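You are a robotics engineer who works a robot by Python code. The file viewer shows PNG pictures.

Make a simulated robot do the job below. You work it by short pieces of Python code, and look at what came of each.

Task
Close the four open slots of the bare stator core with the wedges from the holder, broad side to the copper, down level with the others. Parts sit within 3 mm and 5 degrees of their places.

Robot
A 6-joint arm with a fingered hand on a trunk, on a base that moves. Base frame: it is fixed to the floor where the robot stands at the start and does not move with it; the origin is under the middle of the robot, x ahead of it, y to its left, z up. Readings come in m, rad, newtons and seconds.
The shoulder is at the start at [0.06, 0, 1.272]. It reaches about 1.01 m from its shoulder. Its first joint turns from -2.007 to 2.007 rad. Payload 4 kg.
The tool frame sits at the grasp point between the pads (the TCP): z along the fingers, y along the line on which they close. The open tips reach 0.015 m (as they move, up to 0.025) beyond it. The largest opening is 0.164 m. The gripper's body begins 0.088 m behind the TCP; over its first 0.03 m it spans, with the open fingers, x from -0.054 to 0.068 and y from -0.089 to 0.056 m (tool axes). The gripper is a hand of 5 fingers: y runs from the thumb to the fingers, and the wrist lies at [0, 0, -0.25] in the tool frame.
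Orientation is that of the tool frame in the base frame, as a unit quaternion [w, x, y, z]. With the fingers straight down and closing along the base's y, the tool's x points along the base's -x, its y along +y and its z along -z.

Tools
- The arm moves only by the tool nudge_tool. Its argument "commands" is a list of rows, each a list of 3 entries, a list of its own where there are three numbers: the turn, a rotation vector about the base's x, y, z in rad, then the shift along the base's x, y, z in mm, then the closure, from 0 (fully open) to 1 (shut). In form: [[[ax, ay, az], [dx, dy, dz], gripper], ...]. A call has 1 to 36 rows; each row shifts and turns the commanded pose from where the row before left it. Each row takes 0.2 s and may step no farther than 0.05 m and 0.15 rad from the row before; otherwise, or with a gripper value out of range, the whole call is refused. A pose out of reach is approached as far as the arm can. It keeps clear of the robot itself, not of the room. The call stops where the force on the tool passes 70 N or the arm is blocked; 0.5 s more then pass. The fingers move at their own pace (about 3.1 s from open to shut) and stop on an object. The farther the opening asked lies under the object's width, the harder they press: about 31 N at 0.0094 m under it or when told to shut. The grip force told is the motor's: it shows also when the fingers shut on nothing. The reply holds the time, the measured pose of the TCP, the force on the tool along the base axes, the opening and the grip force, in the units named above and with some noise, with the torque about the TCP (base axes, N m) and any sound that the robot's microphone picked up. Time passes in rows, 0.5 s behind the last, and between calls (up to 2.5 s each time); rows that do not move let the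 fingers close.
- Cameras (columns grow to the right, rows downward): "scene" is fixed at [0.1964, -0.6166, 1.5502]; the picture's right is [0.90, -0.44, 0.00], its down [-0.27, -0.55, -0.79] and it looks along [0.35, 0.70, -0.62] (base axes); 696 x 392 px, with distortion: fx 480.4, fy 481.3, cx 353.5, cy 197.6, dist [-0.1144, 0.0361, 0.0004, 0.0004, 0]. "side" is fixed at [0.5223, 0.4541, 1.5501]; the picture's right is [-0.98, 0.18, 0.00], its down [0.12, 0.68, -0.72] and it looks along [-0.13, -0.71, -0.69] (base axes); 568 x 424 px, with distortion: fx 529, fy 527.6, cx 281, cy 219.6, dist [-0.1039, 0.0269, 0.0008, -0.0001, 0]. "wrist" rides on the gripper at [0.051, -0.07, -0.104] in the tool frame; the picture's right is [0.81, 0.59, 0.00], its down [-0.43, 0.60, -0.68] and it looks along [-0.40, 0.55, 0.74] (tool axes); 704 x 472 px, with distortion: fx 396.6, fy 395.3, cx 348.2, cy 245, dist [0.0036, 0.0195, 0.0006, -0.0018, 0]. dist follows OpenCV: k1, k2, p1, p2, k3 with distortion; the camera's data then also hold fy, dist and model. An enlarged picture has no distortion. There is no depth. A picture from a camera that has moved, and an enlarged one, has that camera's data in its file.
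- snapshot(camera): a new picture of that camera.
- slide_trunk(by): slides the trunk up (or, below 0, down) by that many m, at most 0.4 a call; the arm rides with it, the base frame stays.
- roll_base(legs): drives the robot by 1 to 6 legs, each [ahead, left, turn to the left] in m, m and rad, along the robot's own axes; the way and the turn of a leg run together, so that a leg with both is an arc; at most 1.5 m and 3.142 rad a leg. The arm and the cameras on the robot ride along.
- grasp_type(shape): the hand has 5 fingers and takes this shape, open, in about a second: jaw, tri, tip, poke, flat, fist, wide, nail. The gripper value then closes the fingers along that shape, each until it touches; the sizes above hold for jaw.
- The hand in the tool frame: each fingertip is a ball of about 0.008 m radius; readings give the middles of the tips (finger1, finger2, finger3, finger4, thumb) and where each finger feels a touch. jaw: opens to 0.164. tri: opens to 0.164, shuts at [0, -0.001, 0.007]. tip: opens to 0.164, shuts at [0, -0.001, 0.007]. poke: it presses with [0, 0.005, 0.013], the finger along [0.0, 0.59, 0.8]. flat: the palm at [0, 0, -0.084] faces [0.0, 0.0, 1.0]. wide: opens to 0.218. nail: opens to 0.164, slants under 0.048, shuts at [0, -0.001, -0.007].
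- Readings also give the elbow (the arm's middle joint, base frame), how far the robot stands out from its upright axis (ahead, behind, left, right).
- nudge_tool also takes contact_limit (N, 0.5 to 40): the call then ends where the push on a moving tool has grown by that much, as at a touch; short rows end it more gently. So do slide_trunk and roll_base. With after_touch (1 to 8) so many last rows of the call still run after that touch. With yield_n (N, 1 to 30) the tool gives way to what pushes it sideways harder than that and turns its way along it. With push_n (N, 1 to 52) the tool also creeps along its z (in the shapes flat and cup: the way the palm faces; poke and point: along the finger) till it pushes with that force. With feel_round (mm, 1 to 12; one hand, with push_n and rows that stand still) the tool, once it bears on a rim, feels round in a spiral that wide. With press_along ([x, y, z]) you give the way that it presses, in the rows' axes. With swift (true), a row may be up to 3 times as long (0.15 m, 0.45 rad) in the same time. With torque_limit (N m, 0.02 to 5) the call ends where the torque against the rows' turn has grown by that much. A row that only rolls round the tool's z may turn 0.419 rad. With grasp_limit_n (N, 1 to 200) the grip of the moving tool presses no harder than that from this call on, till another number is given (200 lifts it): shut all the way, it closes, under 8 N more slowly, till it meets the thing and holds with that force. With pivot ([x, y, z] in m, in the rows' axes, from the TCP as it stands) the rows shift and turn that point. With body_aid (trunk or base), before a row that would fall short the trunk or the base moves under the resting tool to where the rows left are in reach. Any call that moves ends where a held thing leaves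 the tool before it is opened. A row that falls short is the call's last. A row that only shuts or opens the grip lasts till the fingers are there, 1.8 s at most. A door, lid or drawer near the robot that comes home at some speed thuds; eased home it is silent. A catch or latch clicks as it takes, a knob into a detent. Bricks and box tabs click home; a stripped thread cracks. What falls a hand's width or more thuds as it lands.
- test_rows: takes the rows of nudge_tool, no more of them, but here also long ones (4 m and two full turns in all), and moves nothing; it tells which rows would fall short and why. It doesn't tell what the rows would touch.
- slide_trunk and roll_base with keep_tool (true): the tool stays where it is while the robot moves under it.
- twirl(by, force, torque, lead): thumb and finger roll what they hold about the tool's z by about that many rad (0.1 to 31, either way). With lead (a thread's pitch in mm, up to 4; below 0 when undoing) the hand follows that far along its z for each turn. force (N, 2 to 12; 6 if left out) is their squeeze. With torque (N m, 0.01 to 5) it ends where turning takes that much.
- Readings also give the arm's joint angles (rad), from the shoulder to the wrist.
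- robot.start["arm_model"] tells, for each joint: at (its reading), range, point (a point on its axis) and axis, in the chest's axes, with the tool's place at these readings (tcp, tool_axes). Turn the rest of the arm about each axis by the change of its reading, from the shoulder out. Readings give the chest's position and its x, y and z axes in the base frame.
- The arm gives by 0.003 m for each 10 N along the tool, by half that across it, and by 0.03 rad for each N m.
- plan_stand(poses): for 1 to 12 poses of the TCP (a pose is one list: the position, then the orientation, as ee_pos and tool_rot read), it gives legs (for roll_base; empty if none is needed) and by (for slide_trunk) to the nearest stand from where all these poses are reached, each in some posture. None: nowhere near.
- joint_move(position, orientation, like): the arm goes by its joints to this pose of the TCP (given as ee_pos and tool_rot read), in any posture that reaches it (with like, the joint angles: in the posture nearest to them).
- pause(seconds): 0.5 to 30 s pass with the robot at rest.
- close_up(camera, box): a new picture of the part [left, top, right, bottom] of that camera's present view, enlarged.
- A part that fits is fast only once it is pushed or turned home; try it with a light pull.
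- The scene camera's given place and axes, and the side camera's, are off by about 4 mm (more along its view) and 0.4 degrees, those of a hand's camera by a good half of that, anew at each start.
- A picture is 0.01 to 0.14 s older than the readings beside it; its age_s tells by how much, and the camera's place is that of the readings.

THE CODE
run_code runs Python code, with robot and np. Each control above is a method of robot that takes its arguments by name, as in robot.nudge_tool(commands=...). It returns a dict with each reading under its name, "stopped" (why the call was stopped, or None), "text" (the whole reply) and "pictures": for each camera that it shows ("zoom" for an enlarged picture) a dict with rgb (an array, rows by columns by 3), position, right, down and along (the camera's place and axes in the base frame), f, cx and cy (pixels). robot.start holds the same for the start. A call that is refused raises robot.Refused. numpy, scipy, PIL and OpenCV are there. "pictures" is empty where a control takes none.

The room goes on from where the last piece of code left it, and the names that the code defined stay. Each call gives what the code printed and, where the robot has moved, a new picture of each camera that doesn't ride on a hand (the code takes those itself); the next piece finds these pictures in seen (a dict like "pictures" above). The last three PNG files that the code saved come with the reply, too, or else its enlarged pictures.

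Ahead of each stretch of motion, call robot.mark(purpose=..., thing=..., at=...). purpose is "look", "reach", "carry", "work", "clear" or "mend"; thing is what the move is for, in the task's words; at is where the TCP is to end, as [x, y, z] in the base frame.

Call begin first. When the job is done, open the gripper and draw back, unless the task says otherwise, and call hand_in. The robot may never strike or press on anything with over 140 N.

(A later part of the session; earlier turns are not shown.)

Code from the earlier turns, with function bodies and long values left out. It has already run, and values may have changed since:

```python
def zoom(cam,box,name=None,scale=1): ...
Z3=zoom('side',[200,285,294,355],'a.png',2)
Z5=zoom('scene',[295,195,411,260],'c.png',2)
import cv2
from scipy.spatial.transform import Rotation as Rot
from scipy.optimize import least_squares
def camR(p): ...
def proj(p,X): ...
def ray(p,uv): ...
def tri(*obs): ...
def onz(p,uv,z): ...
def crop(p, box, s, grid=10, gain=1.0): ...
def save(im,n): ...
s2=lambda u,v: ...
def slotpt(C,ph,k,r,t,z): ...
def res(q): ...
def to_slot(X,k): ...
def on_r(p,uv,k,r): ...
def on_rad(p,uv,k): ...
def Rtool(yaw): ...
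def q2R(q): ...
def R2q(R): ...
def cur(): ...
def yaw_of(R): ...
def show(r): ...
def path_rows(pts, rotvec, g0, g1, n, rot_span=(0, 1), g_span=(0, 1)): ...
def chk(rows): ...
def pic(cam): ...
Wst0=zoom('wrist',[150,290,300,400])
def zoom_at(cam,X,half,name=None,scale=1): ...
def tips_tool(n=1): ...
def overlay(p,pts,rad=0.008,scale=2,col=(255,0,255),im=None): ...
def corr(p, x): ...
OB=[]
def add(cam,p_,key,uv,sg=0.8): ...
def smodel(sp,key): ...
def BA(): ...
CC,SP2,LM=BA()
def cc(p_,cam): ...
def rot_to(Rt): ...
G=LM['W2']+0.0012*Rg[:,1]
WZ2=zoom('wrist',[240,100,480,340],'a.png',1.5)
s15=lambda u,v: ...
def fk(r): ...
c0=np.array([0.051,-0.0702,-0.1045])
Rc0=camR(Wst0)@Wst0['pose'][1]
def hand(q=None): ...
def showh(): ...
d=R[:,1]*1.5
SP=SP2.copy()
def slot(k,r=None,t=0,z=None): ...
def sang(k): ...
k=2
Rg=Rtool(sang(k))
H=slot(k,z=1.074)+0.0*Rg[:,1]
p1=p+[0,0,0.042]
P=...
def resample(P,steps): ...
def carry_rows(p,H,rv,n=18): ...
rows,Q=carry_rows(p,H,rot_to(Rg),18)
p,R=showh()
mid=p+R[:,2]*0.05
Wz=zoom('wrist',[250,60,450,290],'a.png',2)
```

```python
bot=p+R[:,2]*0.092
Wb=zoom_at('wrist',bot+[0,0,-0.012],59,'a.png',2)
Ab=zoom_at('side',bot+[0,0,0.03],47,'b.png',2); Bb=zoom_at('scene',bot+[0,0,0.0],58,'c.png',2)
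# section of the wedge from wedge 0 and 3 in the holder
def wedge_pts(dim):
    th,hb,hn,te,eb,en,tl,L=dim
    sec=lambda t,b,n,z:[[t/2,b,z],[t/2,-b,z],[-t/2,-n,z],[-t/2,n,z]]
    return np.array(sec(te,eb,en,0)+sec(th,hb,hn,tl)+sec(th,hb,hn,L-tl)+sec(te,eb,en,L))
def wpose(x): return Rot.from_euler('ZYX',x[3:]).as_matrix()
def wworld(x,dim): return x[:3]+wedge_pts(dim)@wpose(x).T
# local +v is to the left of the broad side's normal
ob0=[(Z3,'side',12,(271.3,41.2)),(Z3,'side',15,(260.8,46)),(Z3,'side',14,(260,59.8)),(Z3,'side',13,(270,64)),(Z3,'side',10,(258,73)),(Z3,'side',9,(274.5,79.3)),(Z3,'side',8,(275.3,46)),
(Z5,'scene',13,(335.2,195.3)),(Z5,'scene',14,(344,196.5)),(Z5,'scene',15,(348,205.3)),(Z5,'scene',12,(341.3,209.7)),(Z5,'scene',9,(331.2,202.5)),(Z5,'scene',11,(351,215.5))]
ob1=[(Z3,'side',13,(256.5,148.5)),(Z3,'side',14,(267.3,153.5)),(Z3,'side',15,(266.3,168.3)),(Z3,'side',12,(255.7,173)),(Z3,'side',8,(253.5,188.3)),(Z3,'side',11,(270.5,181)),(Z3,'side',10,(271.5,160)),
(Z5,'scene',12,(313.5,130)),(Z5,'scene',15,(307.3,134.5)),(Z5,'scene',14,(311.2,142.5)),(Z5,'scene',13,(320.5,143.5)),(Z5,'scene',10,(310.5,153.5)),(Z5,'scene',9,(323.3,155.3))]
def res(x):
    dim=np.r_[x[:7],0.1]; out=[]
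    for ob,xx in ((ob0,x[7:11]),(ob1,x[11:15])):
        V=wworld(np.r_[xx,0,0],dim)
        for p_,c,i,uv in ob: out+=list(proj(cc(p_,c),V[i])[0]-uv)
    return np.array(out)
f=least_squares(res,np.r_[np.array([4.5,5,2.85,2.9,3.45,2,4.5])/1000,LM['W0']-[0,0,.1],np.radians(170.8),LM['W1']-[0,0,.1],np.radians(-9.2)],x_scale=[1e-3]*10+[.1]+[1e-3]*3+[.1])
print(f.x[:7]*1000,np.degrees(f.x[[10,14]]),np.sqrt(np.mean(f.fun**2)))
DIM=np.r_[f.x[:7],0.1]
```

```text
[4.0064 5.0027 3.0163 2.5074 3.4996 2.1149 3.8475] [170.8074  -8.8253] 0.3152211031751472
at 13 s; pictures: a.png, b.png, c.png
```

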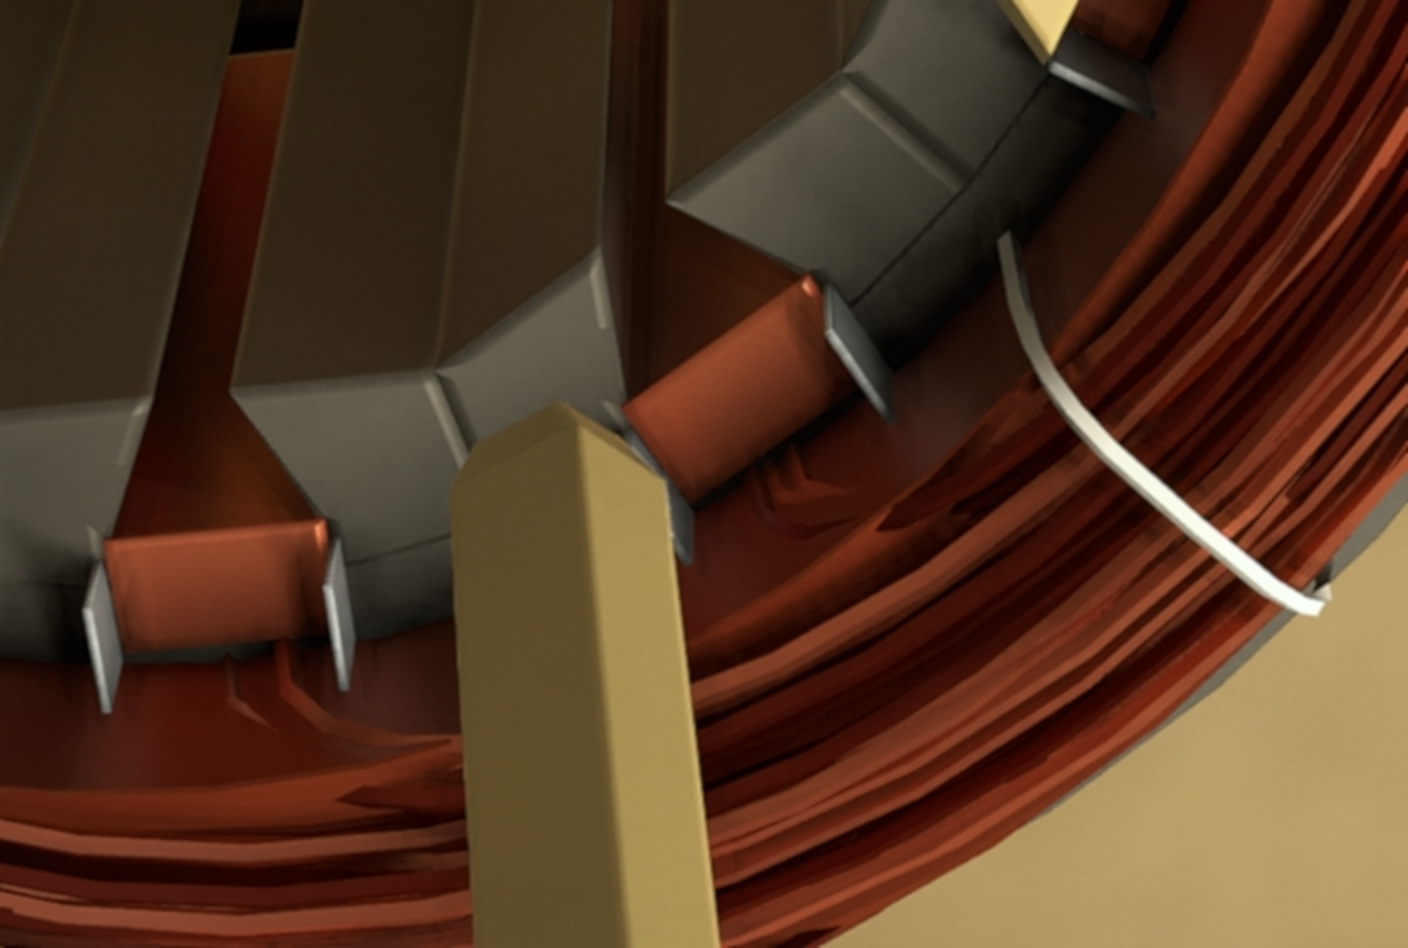

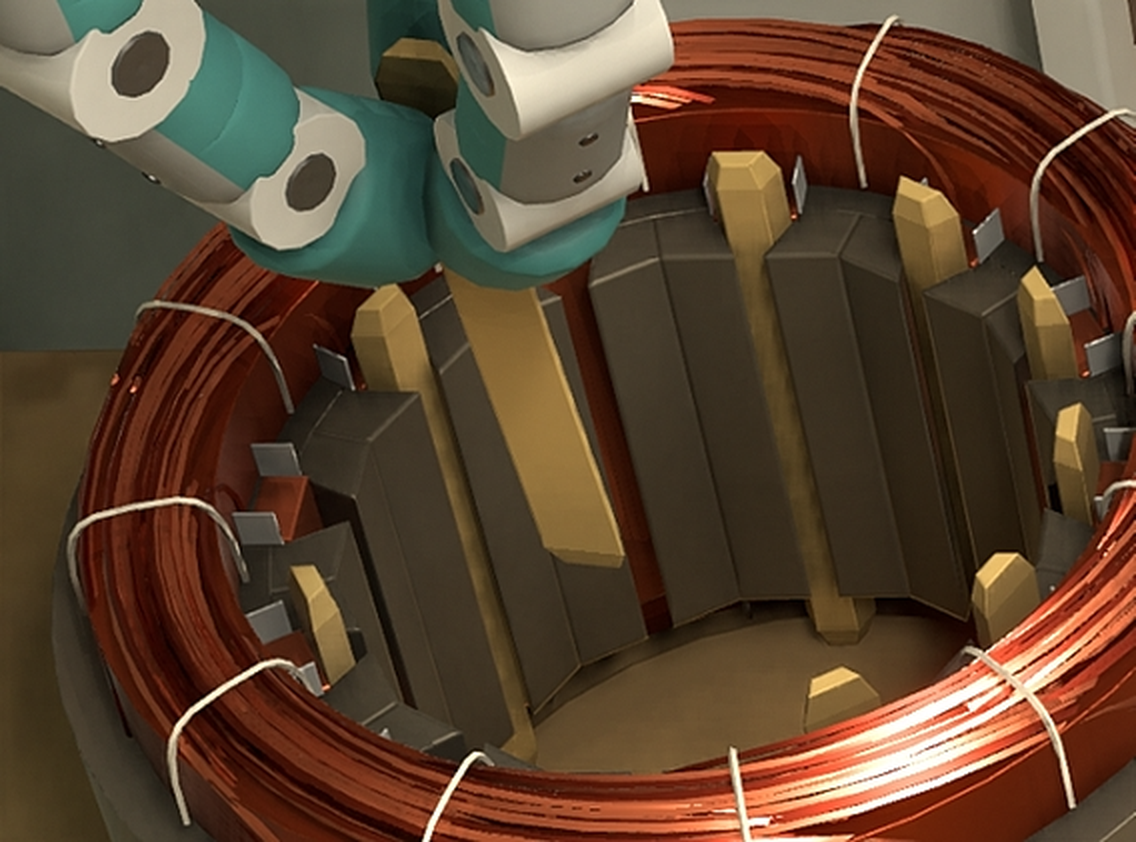

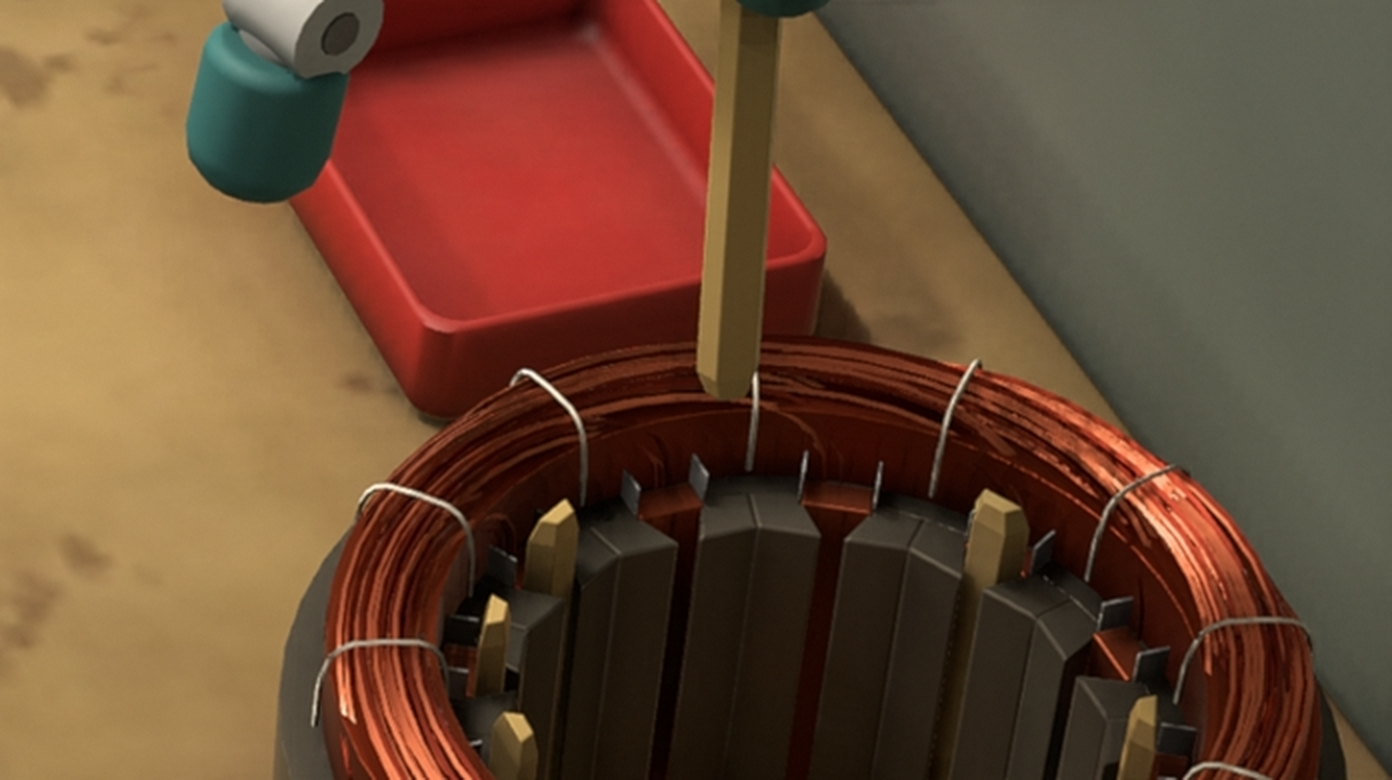

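```python
for key,uv in {(2,'m',-1):(601,247),(2,'m',1):(667,203),(2,'t',-1):(436,370),(2,'t',1):(845,73),(2,'c',-1):(622,408),(2,'c',1):(812,274),(1,'m',-1):(151,399),(1,'m',1):(231,388),(1,'c',-1):(106,540),(1,'c',1):(327,518)}.items(): OB.append(('wrist',Wb,('s',)+key,s2(*uv),2.0))
for key,uv in {(0,'w',0):(328,194),(11,'m',1):(212,16),(0,'t',-1):(267,84),(0,'t',1):(431,153)}.items(): OB.append(('wrist',Wz,('s',)+key,s2(*uv),1.5))
for n,uv in {'W3':(268,519),'W1':(724,267),'W0':(1030,102),'W2':(483,408)}.items(): OB.append(('wrist',WZ2,n,s15(*uv),2.0))
CC,SP,LM=BA()
DIM=np.array([4,5,3,2.5,3.5,2.1,3.9,100])/1000
def fit_pts(ob,x0,freeL=False):
    def res(x):
        d=DIM.copy()
        if freeL: d[7]=x[6]
        V=wworld(x[:6],d); return np.concatenate([(proj(cc(p_,c),V[i])[0]-uv)/(2 if c=='wrist' else 1) for p_,c,i,uv in ob])
    f=least_squares(res,np.r_[x0,0.1] if freeL else x0,x_scale=[1e-3]*3+[.02]*3+[1e-3]*freeL,loss='soft_l1'); print('rms',np.sqrt(np.mean(f.fun**2)),f.fun.round(1)); return f.x
def report(x,k):
    Rw=wpose(x); a=np.radians(sang(k)); er=np.array([np.cos(a),np.sin(a),0]); et=np.array([-np.sin(a),np.cos(a),0]); d=x[:3]-slot(k); top=x[:3]+Rw[:,2]*DIM[7]; dt=top-slot(k)
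    print('bottom r,t,z mm',np.round([d@er*1e3,d@et*1e3,d[2]*1e3],2),' top',np.round([dt@er*1e3,dt@et*1e3,dt[2]*1e3],2),' top over level %.2f'%((top[2]-SP[9])*1e3),' yaw err %.2f'%((np.degrees(np.arctan2(Rw[1,0],Rw[0,0]))-sang(k)+180)%360-180))
ob=[(Wb,'wrist',i,s2(*uv)) for i,uv in {6:(452,487),7:(579,418),4:(666,478),3:(562,402),2:(475,447)}.items()]
ob+=[(Wz,'wrist',i,s2(*uv)) for i,uv in {14:(655,766),15:(701,752),13:(658,798),12:(733,768)}.items()]
ob+=[(Ab,'side',i,s2(*uv)) for i,uv in {5:(545,547),4:(625,555),1:(566,562),0:(621,567),13:(385,53),12:(443,58),14:(400,38),15:(435,41)}.items()]
ob+=[(Bb,'scene',i,s2(*uv)) for i,uv in {4:(697,370),7:(719,384),6:(753,378),3:(722,400),2:(745,396),0:(705,391)}.items()]
x=fit_pts(ob,np.r_[bot,np.radians(81),0,0],True); print(x, np.degrees(x[3:6])); report(x[:6],2)
```

```text
rms 0.8737678056048789 worst [('wrist', 'W0', np.float64(4.0)), ('wrist', 'Hpp', np.float64(-3.2)), ('wrist', 'W1', np.float64(2.8)), ('side', ('s', np.int64(6), 'w', 0), np.float64(2.6)), ('side', ('s', np.int64(4), 'w', 0), np.float64(-2.6))]
[[ 4.7858  4.709   2.168  -0.9608 -0.1761  2.8115]
 [-1.7487 -2.9243 -1.8136  1.8235  1.0811 -3.172 ]
 [ 1.1875  4.832  -2.4579  0.574   0.4647  0.1213]]
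stator [  612.2163  -121.6164 20878.4143   950.1866    44.8213     1.9981
    51.9099     5.6244    49.5719   964.4149] 
 sd [ 0.1626  0.2158 75.9511  1.8877  0.1105  0.053   0.1422  0.0719  0.0895
  1.855 ]
Hmm [ 0.4685 -0.038   0.887 ] [0.24 0.25 1.89]
Hmp [0.489  0.0897 0.8871] [0.3  0.29 1.91]
Hpm [ 0.4997 -0.0428  0.8871] [0.27 0.3  1.9 ]
Hpp [0.5197 0.0846 0.8871] [0.31 0.29 1.9 ]
W0 [ 0.4869 -0.0235  0.955 ] [0.23 0.21 1.83]
W1 [0.4921 0.0079 0.9548] [0.24 0.21 1.83]
W2 [0.4968 0.0394 0.955 ] [0.23 0.21 1.84]
W3 [0.5021 0.071  0.9551] [0.25 0.24 1.84]
bolt [ 0.5424 -0.0414  0.8652] [0.26 0.27 1.92]
rms 0.7764172340801238 [-0.1  0.8 -0.2  1.   0.4  0.   0.4 -0.7  0.3 -0.1  0.7  1.1  0.5  0.1
 -0.1 -1.2 -0.1 -1.1 -1.  -0.  -0.4 -0.7 -1.3 -0.3 -0.5 -0.5 -2.4  0.4
 -0.   0.3 -0.4 -0.5  0.9 -0.5 -0.7  0.6 -1.5 -0.3  0.1  0.5 -1.7  0.6
 -0.1  1.   0.1  1.3]
[ 0.6197 -0.0824  0.9842  1.2851  0.1254 -0.0072  0.0968] [73.6334  7.1841 -0.4112]
bottom r,t,z mm [-9.68 -1.19 34.03]  top [  2.82  -2.05 133.24]  top over level 119.01  yaw err -7.24
at 13 s; pictures: none, as the robot has not moved
```

```python
DIM[7]=0.097
xw=fit_pts(ob,x[:6]); report(xw,2)
def in_hand(xw,hp):
    p,R=hp; return (xw[:3]-p)@R, R.T@wpose(xw)
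def from_hand(ih,hp):
    p,R=hp; return np.r_[p+R@ih[0],Rot.from_matrix(R@ih[1]).as_euler('ZYX')]
def hand_goal(ih,k,h,dr=-0.0003):
    Rw=Rot.from_euler('Z',np.radians(sang(k))).as_matrix(); Rt=Rw@ih[1].T
    return slot(k,r=SP[8]+dr,z=SP[3]+h)-Rt@ih[0],Rt
hp=hand(); IH=in_hand(xw,hp); print(IH)
pg,Rg=hand_goal(IH,2,0.0035)
rv=Rot.from_matrix(Rg@hp[1].T).as_rotvec(); print(pg,np.degrees(rv))
rows,P=path_rows([hp[0],np.r_[pg[:2],hp[0][2]-0.008],pg],rv,1,1,7,rot_span=(0,0.75)); chk(rows)
robot.mark(purpose='carry',thing='wedge to the open slot',at=[float(v) for v in pg])
show(robot.nudge_tool(commands=rows)); hp=showh()
xp=from_hand(IH,hp); report(xp,2)
EDG=[(i,i+4) for i in range(12)]+[(b+i,b+(i+1)%4) for b in (0,4,8,12) for i in range(4)]
FACES=[[b+i,b+(i+1)%4,b+4+(i+1)%4,b+4+i] for b in (0,4,8) for i in range(4)]+[[0,1,2,3],[12,13,14,15]]
def vis_edges(V,o):
    c=V.mean(0); E={}
    for F in FACES:
        n=np.cross(V[F[2]]-V[F[0]],V[F[3]]-V[F[1]]); m=V[F].mean(0)
        if n@(m-c)<0: n=-n
        if n@(o-m)>0:
            for a_,b_ in zip(F,F[1:]+F[:1]): e=tuple(sorted((a_,b_))); E[e]=E.get(e,0)+1
    return E
def draw(p_,cam,xw,k=None,scale=2):
    q=cc(p_,cam); im=cv2.resize(p_['rgb'],None,fx=scale,fy=scale,interpolation=cv2.INTER_CUBIC)
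    def line(X,Y,col):
        uv=((proj(q,np.array([X,Y]))+.5)*scale-.5)*16; cv2.line(im,tuple(int(v) for v in uv[0].round()),tuple(int(v) for v in uv[1].round()),col,1,cv2.LINE_AA,4)
    if xw is not None:
        V=wworld(xw,DIM)
        for a_,b_ in vis_edges(V,q['position']): line(V[a_],V[b_],(0,80,255))
    if k is not None:
        S=[smodel(SP,('s',k,t_,s_)) for t_,s_ in (('t',-1),('m',-1),('c',-1),('c',1),('m',1),('t',1))]
        for X,Y in zip(S,S[1:]): line(X,Y,(0,255,0))
    return im
def views(k,xp):
    V={'wrist':zoom_at('wrist',xp[:3]+[0,0,0.012],59),'side':zoom_at('side',xp[:3]+[0,0,0.04],47),'scene':zoom_at('scene',xp[:3]+[0,0,0.025],58)}
    V['wrist2']=zoom('wrist',[280,150,420,290]); return V
def saveviews(V,xw,k):
    for n,c in zip('abc',('wrist','side','scene')): save(draw(V[c],c,xw,k),n+'.png')
V=views(2,xp); saveviews(V,xp,2)
```

```text
rms 0.7933860708414682 [-0.2  0.7 -0.2  0.9  0.3 -0.   0.4 -0.8  0.2 -0.2  0.8  1.5  0.7  0.4
  0.  -0.9  0.1 -0.8 -1.   0.1 -0.4 -0.5 -1.3 -0.2 -0.5 -0.3 -2.4  0.1
 -0.1  0.1 -0.4 -0.7  0.9 -0.7 -0.6  0.7 -1.5 -0.2  0.1  0.6 -1.6  0.7
 -0.1  1.2  0.1  1.4]
bottom r,t,z mm [-9.67 -1.2  33.96]  top [  2.49  -2.   130.19]  top over level 115.97  yaw err -7.33
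(array([-0.0007, -0.0093,  0.0891]), array([[-0.1343,  0.9909, -0.0132],
       [ 0.9823,  0.1349,  0.1302],
       [ 0.1308,  0.0045, -0.9914]]))
[ 0.6181 -0.0753  1.0432] [ 7.1295 -1.1576  7.2882]
rows 7 max step 5.8 max turn 0.043
t 14.8 p [ 0.6173 -0.074   1.0443] yaw 88.20 z-axis [ 0.014   0.1235 -0.9922] F [-0.6, 0.1, 0.2] T [-0.01, 0.03, 0.01] w 0.0008 gf 14.4 stop None
    fingertips: [[0.0883, -0.0294, 0.0046], [0.0064, 0.0095, 0.0073], [-0.006, 0.0079, 0.0074], [-0.0871, -0.0292, 0.0044], [-0.0002, -0.005, 0.0054]] | touch: [-, [0.0018, 0.0063, 0.0072], [-0.0034, 0.0048, 0.0067], -, [-0.0002, -0.0003, 0.0061]]
  hand by camera [ 0.6183 -0.0751  1.0451] yaw 88.40 z [ 0.0148  0.1278 -0.9917]  minus reading (tool axes, mm) [-1.0084 -0.91   -0.9453]
bottom r,t,z mm [-0.25  0.04  5.44]  top [ -0.02  -0.13 102.44]  top over level 88.21  yaw err -0.28
at 15 s; pictures: scene, side, a.png, b.png, c.png
```

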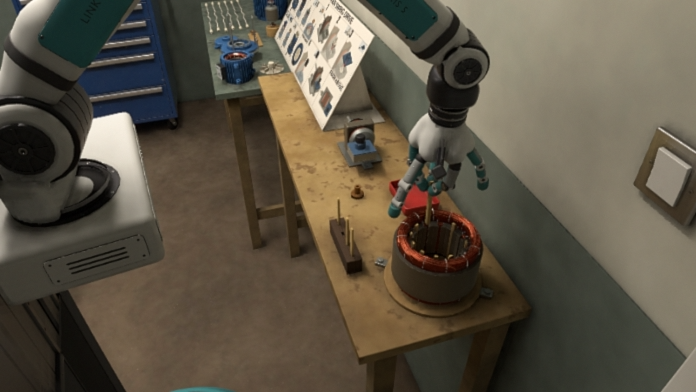

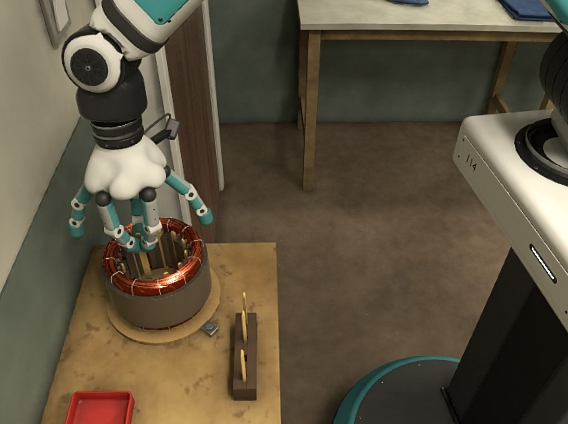

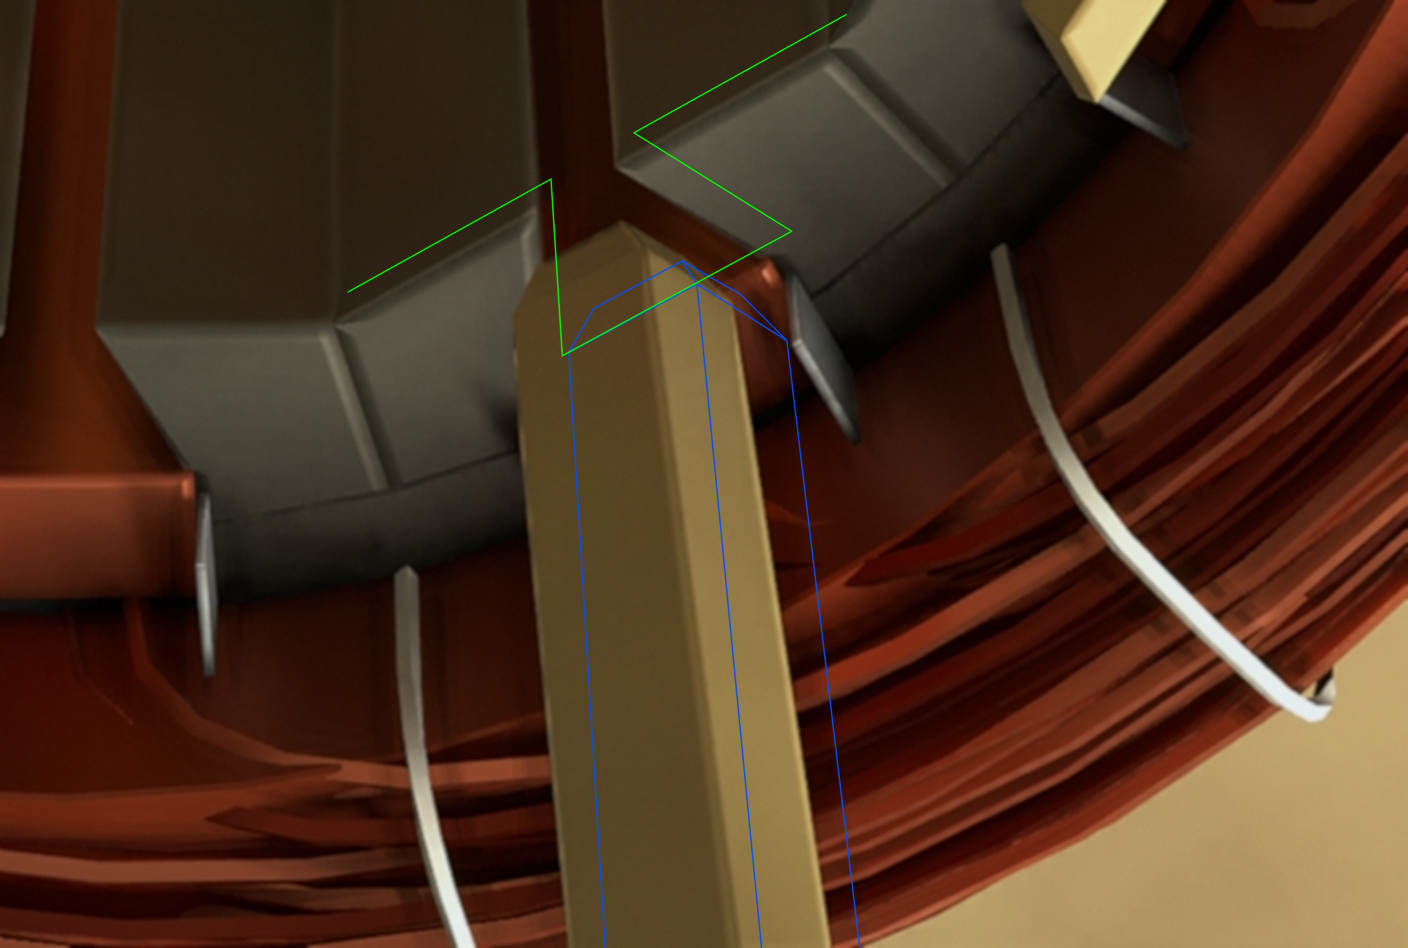

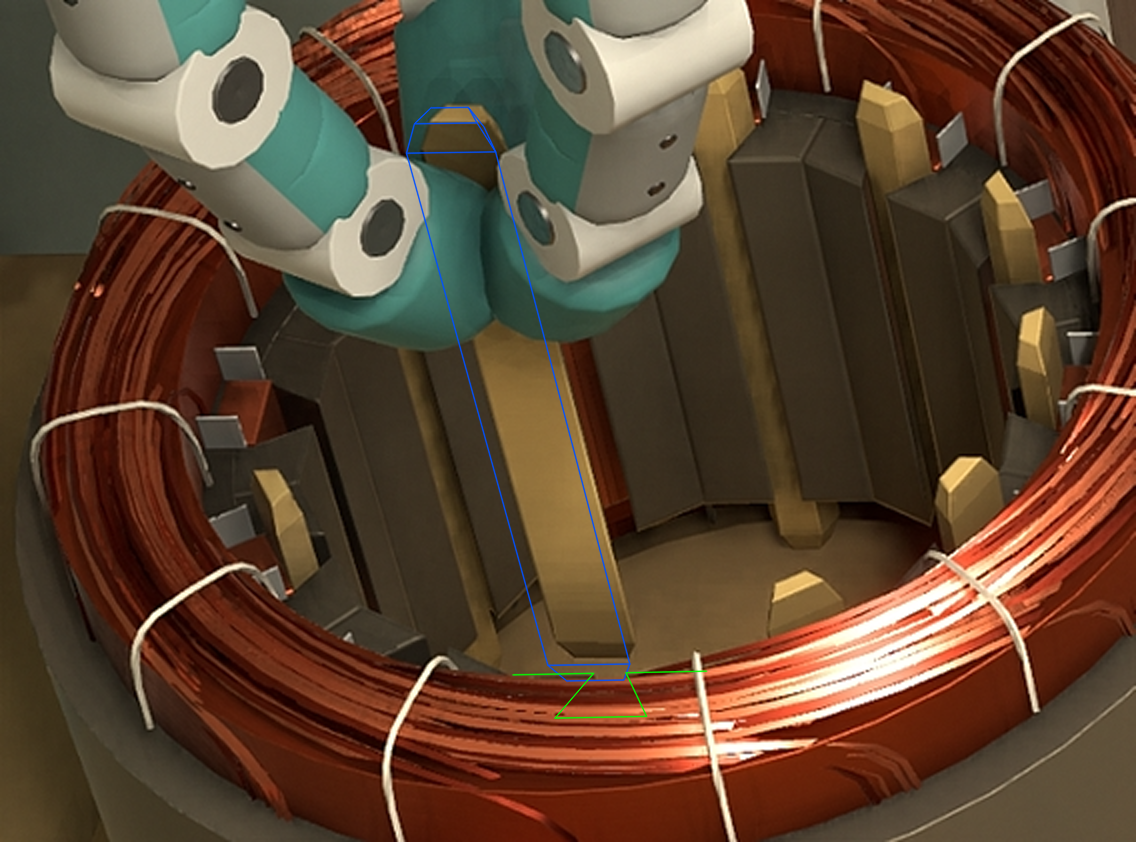

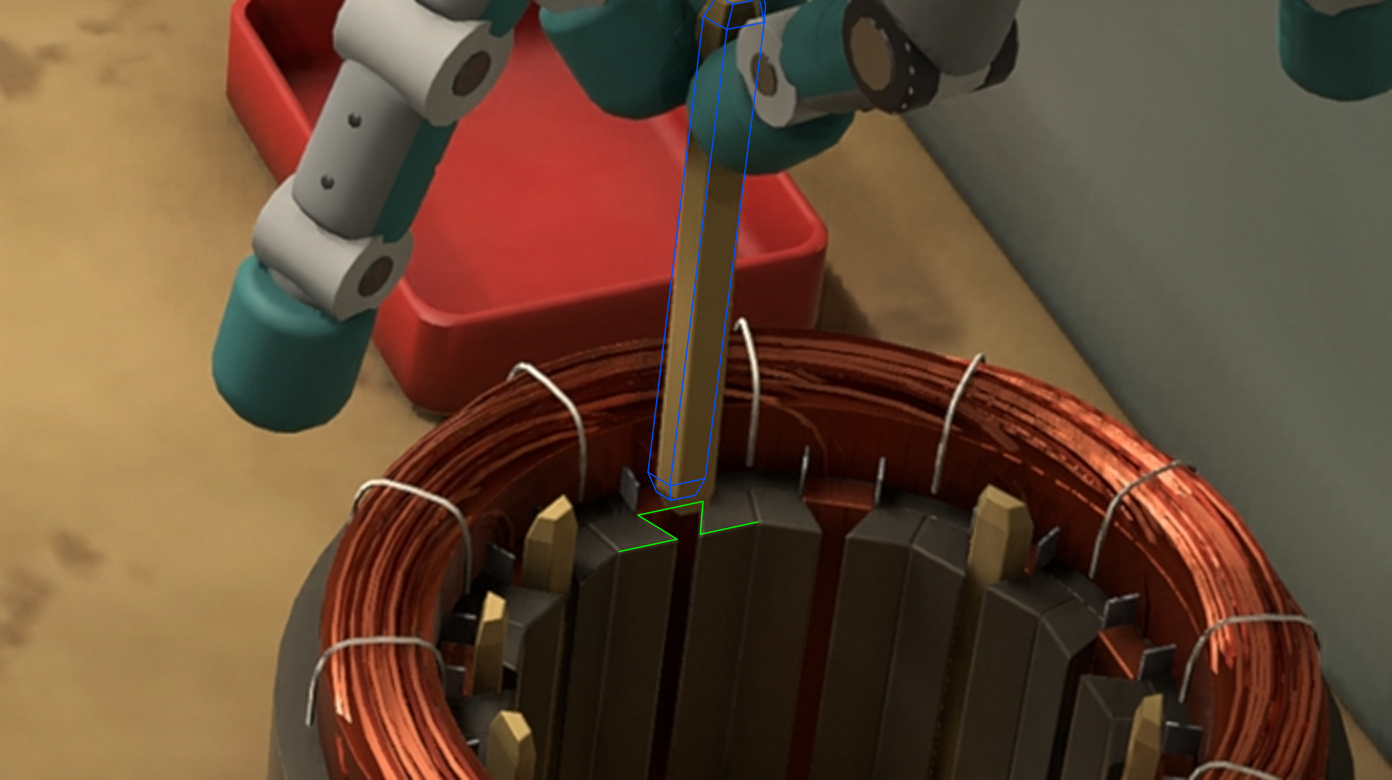

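```python
def shifted(p_,d):
    q=dict(p_); q['position']=np.array(p_['position'])+d; return q
def fit2(V,wpts,spts,x0):
    # wpts: {view:{vertex:uv at 2x}}; spts: slot corners in the wrist view; the wrist picture may shift a little
    def res(x):
        P=wworld(x[:6],DIM); out=[]
        for c,dct in wpts.items():
            q=cc(V[c],c.rstrip('2'))
            if c.startswith('wrist'): q=shifted(q,x[6:])
            sg={'wrist':2,'wrist2':1.5}.get(c,1)
            for i,uv in dct.items():
                if isinstance(i,tuple):
                    a_,b_=proj(q,P[list(i[:2])]); n=np.array([a_[1]-b_[1],b_[0]-a_[0]]); out.append((np.array(s2(*uv))-a_)@n/np.linalg.norm(n)/sg)
                else: out+=list((proj(q,P[i])[0]-s2(*uv))/sg)
        q=shifted(cc(V['wrist'],'wrist'),x[6:])
        for key,uv in spts.items(): out+=list((proj(q,smodel(SP,('s',)+key))[0]-s2(*uv))/2)
        return np.r_[out,x[6:]/0.001]
    f=least_squares(res,np.r_[x0,0,0,0],x_scale=[1e-3]*3+[.02]*3+[1e-3]*3,loss='soft_l1'); print('rms %.2f'%np.sqrt(np.mean(f.fun**2)),f.fun.round(1),'wrist shift',f.x[6:]*1e3)
    return f.x[:6],f.x[6:]
wp={'wrist':{3:(625,221),7:(645,246),4:(736,305),2:(536,266),6:(514,315),(6,10):(568,947),(4,8):(829,947),(7,11):(729,947)},
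    'side':{5:(553,642),4:(634,641),1:(571,656),0:(630,655),14:(443,105),15:(480,105),12:(488,121),13:(430,121)},
    'scene':{3:(680,513),2:(705,508)}}
sp={(2,'m',-1):(536,206),(2,'m',1):(615,165),(2,'t',-1):(333,322),(2,'t',1):(832,47),(2,'c',1):(775,255),(1,'m',1):(96,328),(1,'c',1):(195,472)}
xw,dw=fit2(V,wp,sp,xp); report(xw,2)
print('hand now',hand()[0], 'picture',hand(V['wrist'])[0], V['wrist']['age_s'])
V2=views(2,xp); V2['wrist']=shifted(V2['wrist'],dw); saveviews(V2,xw,2)
print(in_hand(xw,(hp[0]+dw,hp[1])))
```

```text
rms 0.68 [-0.  -0.1 -0.7 -0.  -0.9 -0.6 -0.1  0.6 -0.4 -0.   1.4  0.5  1.5 -0.1
 -0.3  0.3  0.3  0.3  0.2 -0.8  0.8 -0.4 -0.4 -0.2 -0.3  0.  -0.2 -2.3
 -0.3 -0.4  0.3 -0.5  0.2 -0.2  0.8  0.7 -0.4 -0.  -0.1 -0.7 -0.3  0.1
  1.5 -0.  -1.4 -0.5  0.5 -1.3 -0.5 -0.3] wrist shift [-1.2709 -0.514  -0.284 ]
bottom r,t,z mm [-3.88  0.16  5.62]  top [ -0.29   1.14 102.55]  top over level 88.33  yaw err -1.08
hand now [ 0.6183 -0.0751  1.0451] picture [ 0.6183 -0.0751  1.0451] 0.032
(array([-0.0013, -0.0123,  0.0882]), array([[-0.1476,  0.989 , -0.0059],
       [ 0.9752,  0.1465,  0.1658],
       [ 0.1648,  0.0187, -0.9861]]))
at 15 s; pictures: a.png, b.png, c.png
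```

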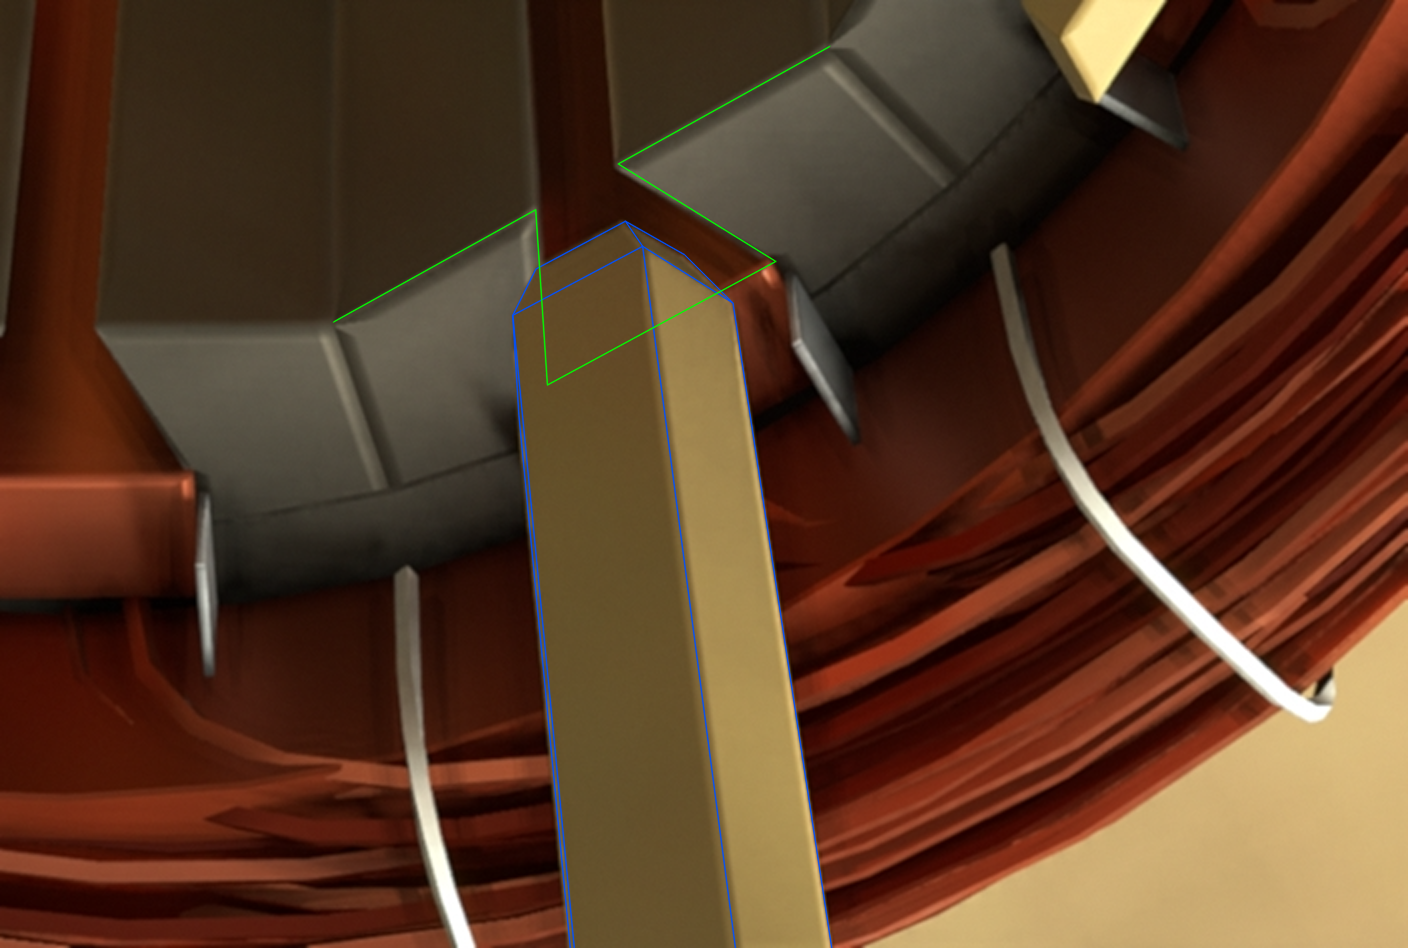

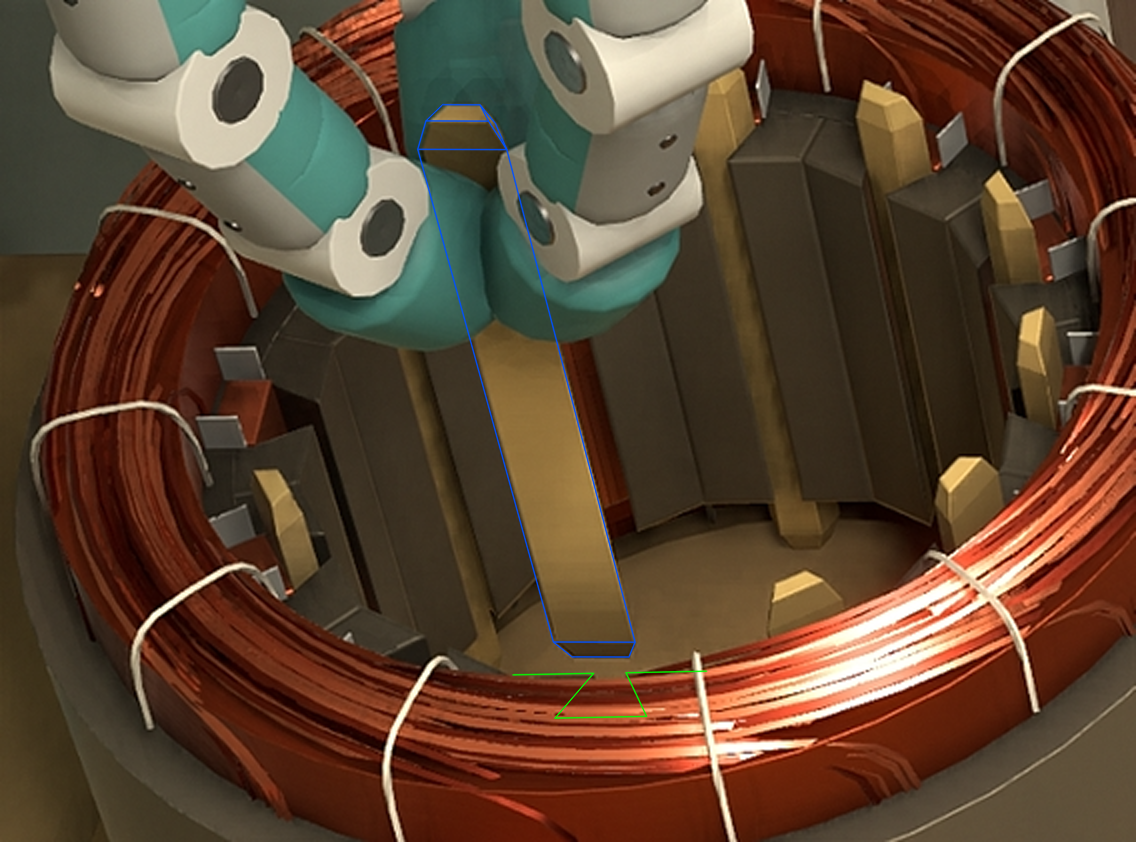

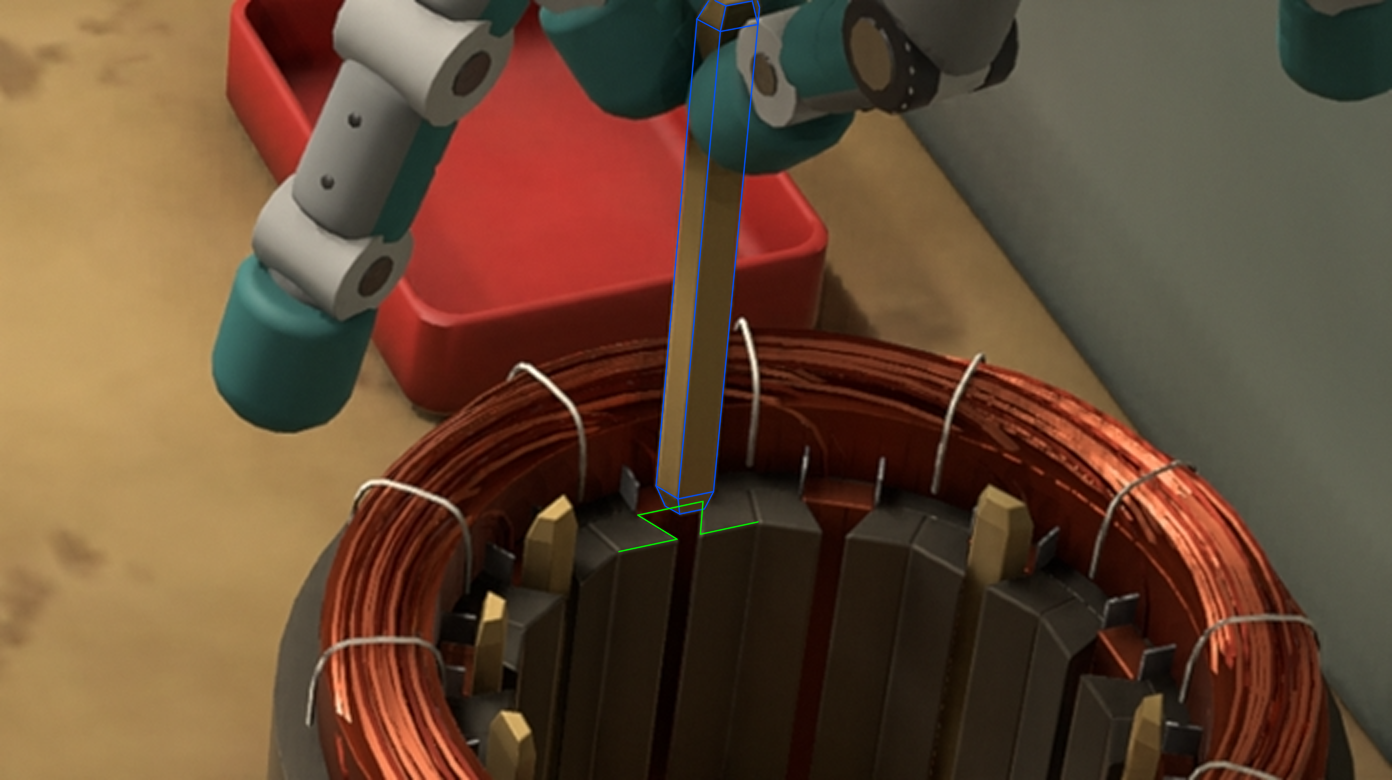

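```python
def fl(v): return [float(x) for x in v]
hp_=(hp[0]+dw,hp[1]); IH=in_hand(xw,hp_)
pg,Rg=hand_goal(IH,2,0.0035,dr=0.0002); rv=Rot.from_matrix(Rg@hp_[1].T).as_rotvec(); d=(pg-hp_[0])*1000; print(d,np.degrees(rv))
rows=[[fl(rv*0.6),fl(d*[0.6,0.6,0.3]),1.0],[fl(rv*0.4),fl(d*[0.4,0.4,0.7]),1.0]]+[[[0,0,0],[0,0,-dz],1.0] for dz in (2.5,3,3.5,4,4)]
robot.mark(purpose='carry',thing='wedge into the open slot',at=fl(pg-[0,0,0.017]))
show(robot.nudge_tool(commands=rows,contact_limit=4)); hp=showh()
xp=from_hand(IH,hp); report(xp,2)
V=views(2,xp+[0,0,0.01,0,0,0]); saveviews(V,None,None)
```

```text
[ 1.2168  0.5698 -2.1462] [2.1858 0.2575 1.0672]
t 16.6 p [ 0.6185 -0.075   1.0263] yaw 89.32 z-axis [ 0.005   0.1694 -0.9855] F [-1.3, 0.2, -0.7] T [0.01, -0.01, 0.03] w 0.0008 gf 13.9 stop None
    fingertips: [[0.0883, -0.0294, 0.0046], [0.0064, 0.0095, 0.0073], [-0.006, 0.0079, 0.0074], [-0.0871, -0.0292, 0.0044], [-0.0002, -0.005, 0.0054]] | touch: [-, [0.0016, 0.0053, 0.0066], [-0.003, 0.0051, 0.0065], -, [-0.0009, 0.0005, 0.0056]]
  hand by camera [ 0.6187 -0.0745  1.0261] yaw 89.38 z [ 0.0054  0.1706 -0.9853]  minus reading (tool axes, mm) [-0.1999  0.4637  0.2993]
bottom r,t,z mm [  1.17  -0.13 -13.11]  top [ 0.74 -0.43 83.89]  top over level 69.66  yaw err -0.02
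at 17 s; pictures: scene, side, a.png, b.png, c.png
```

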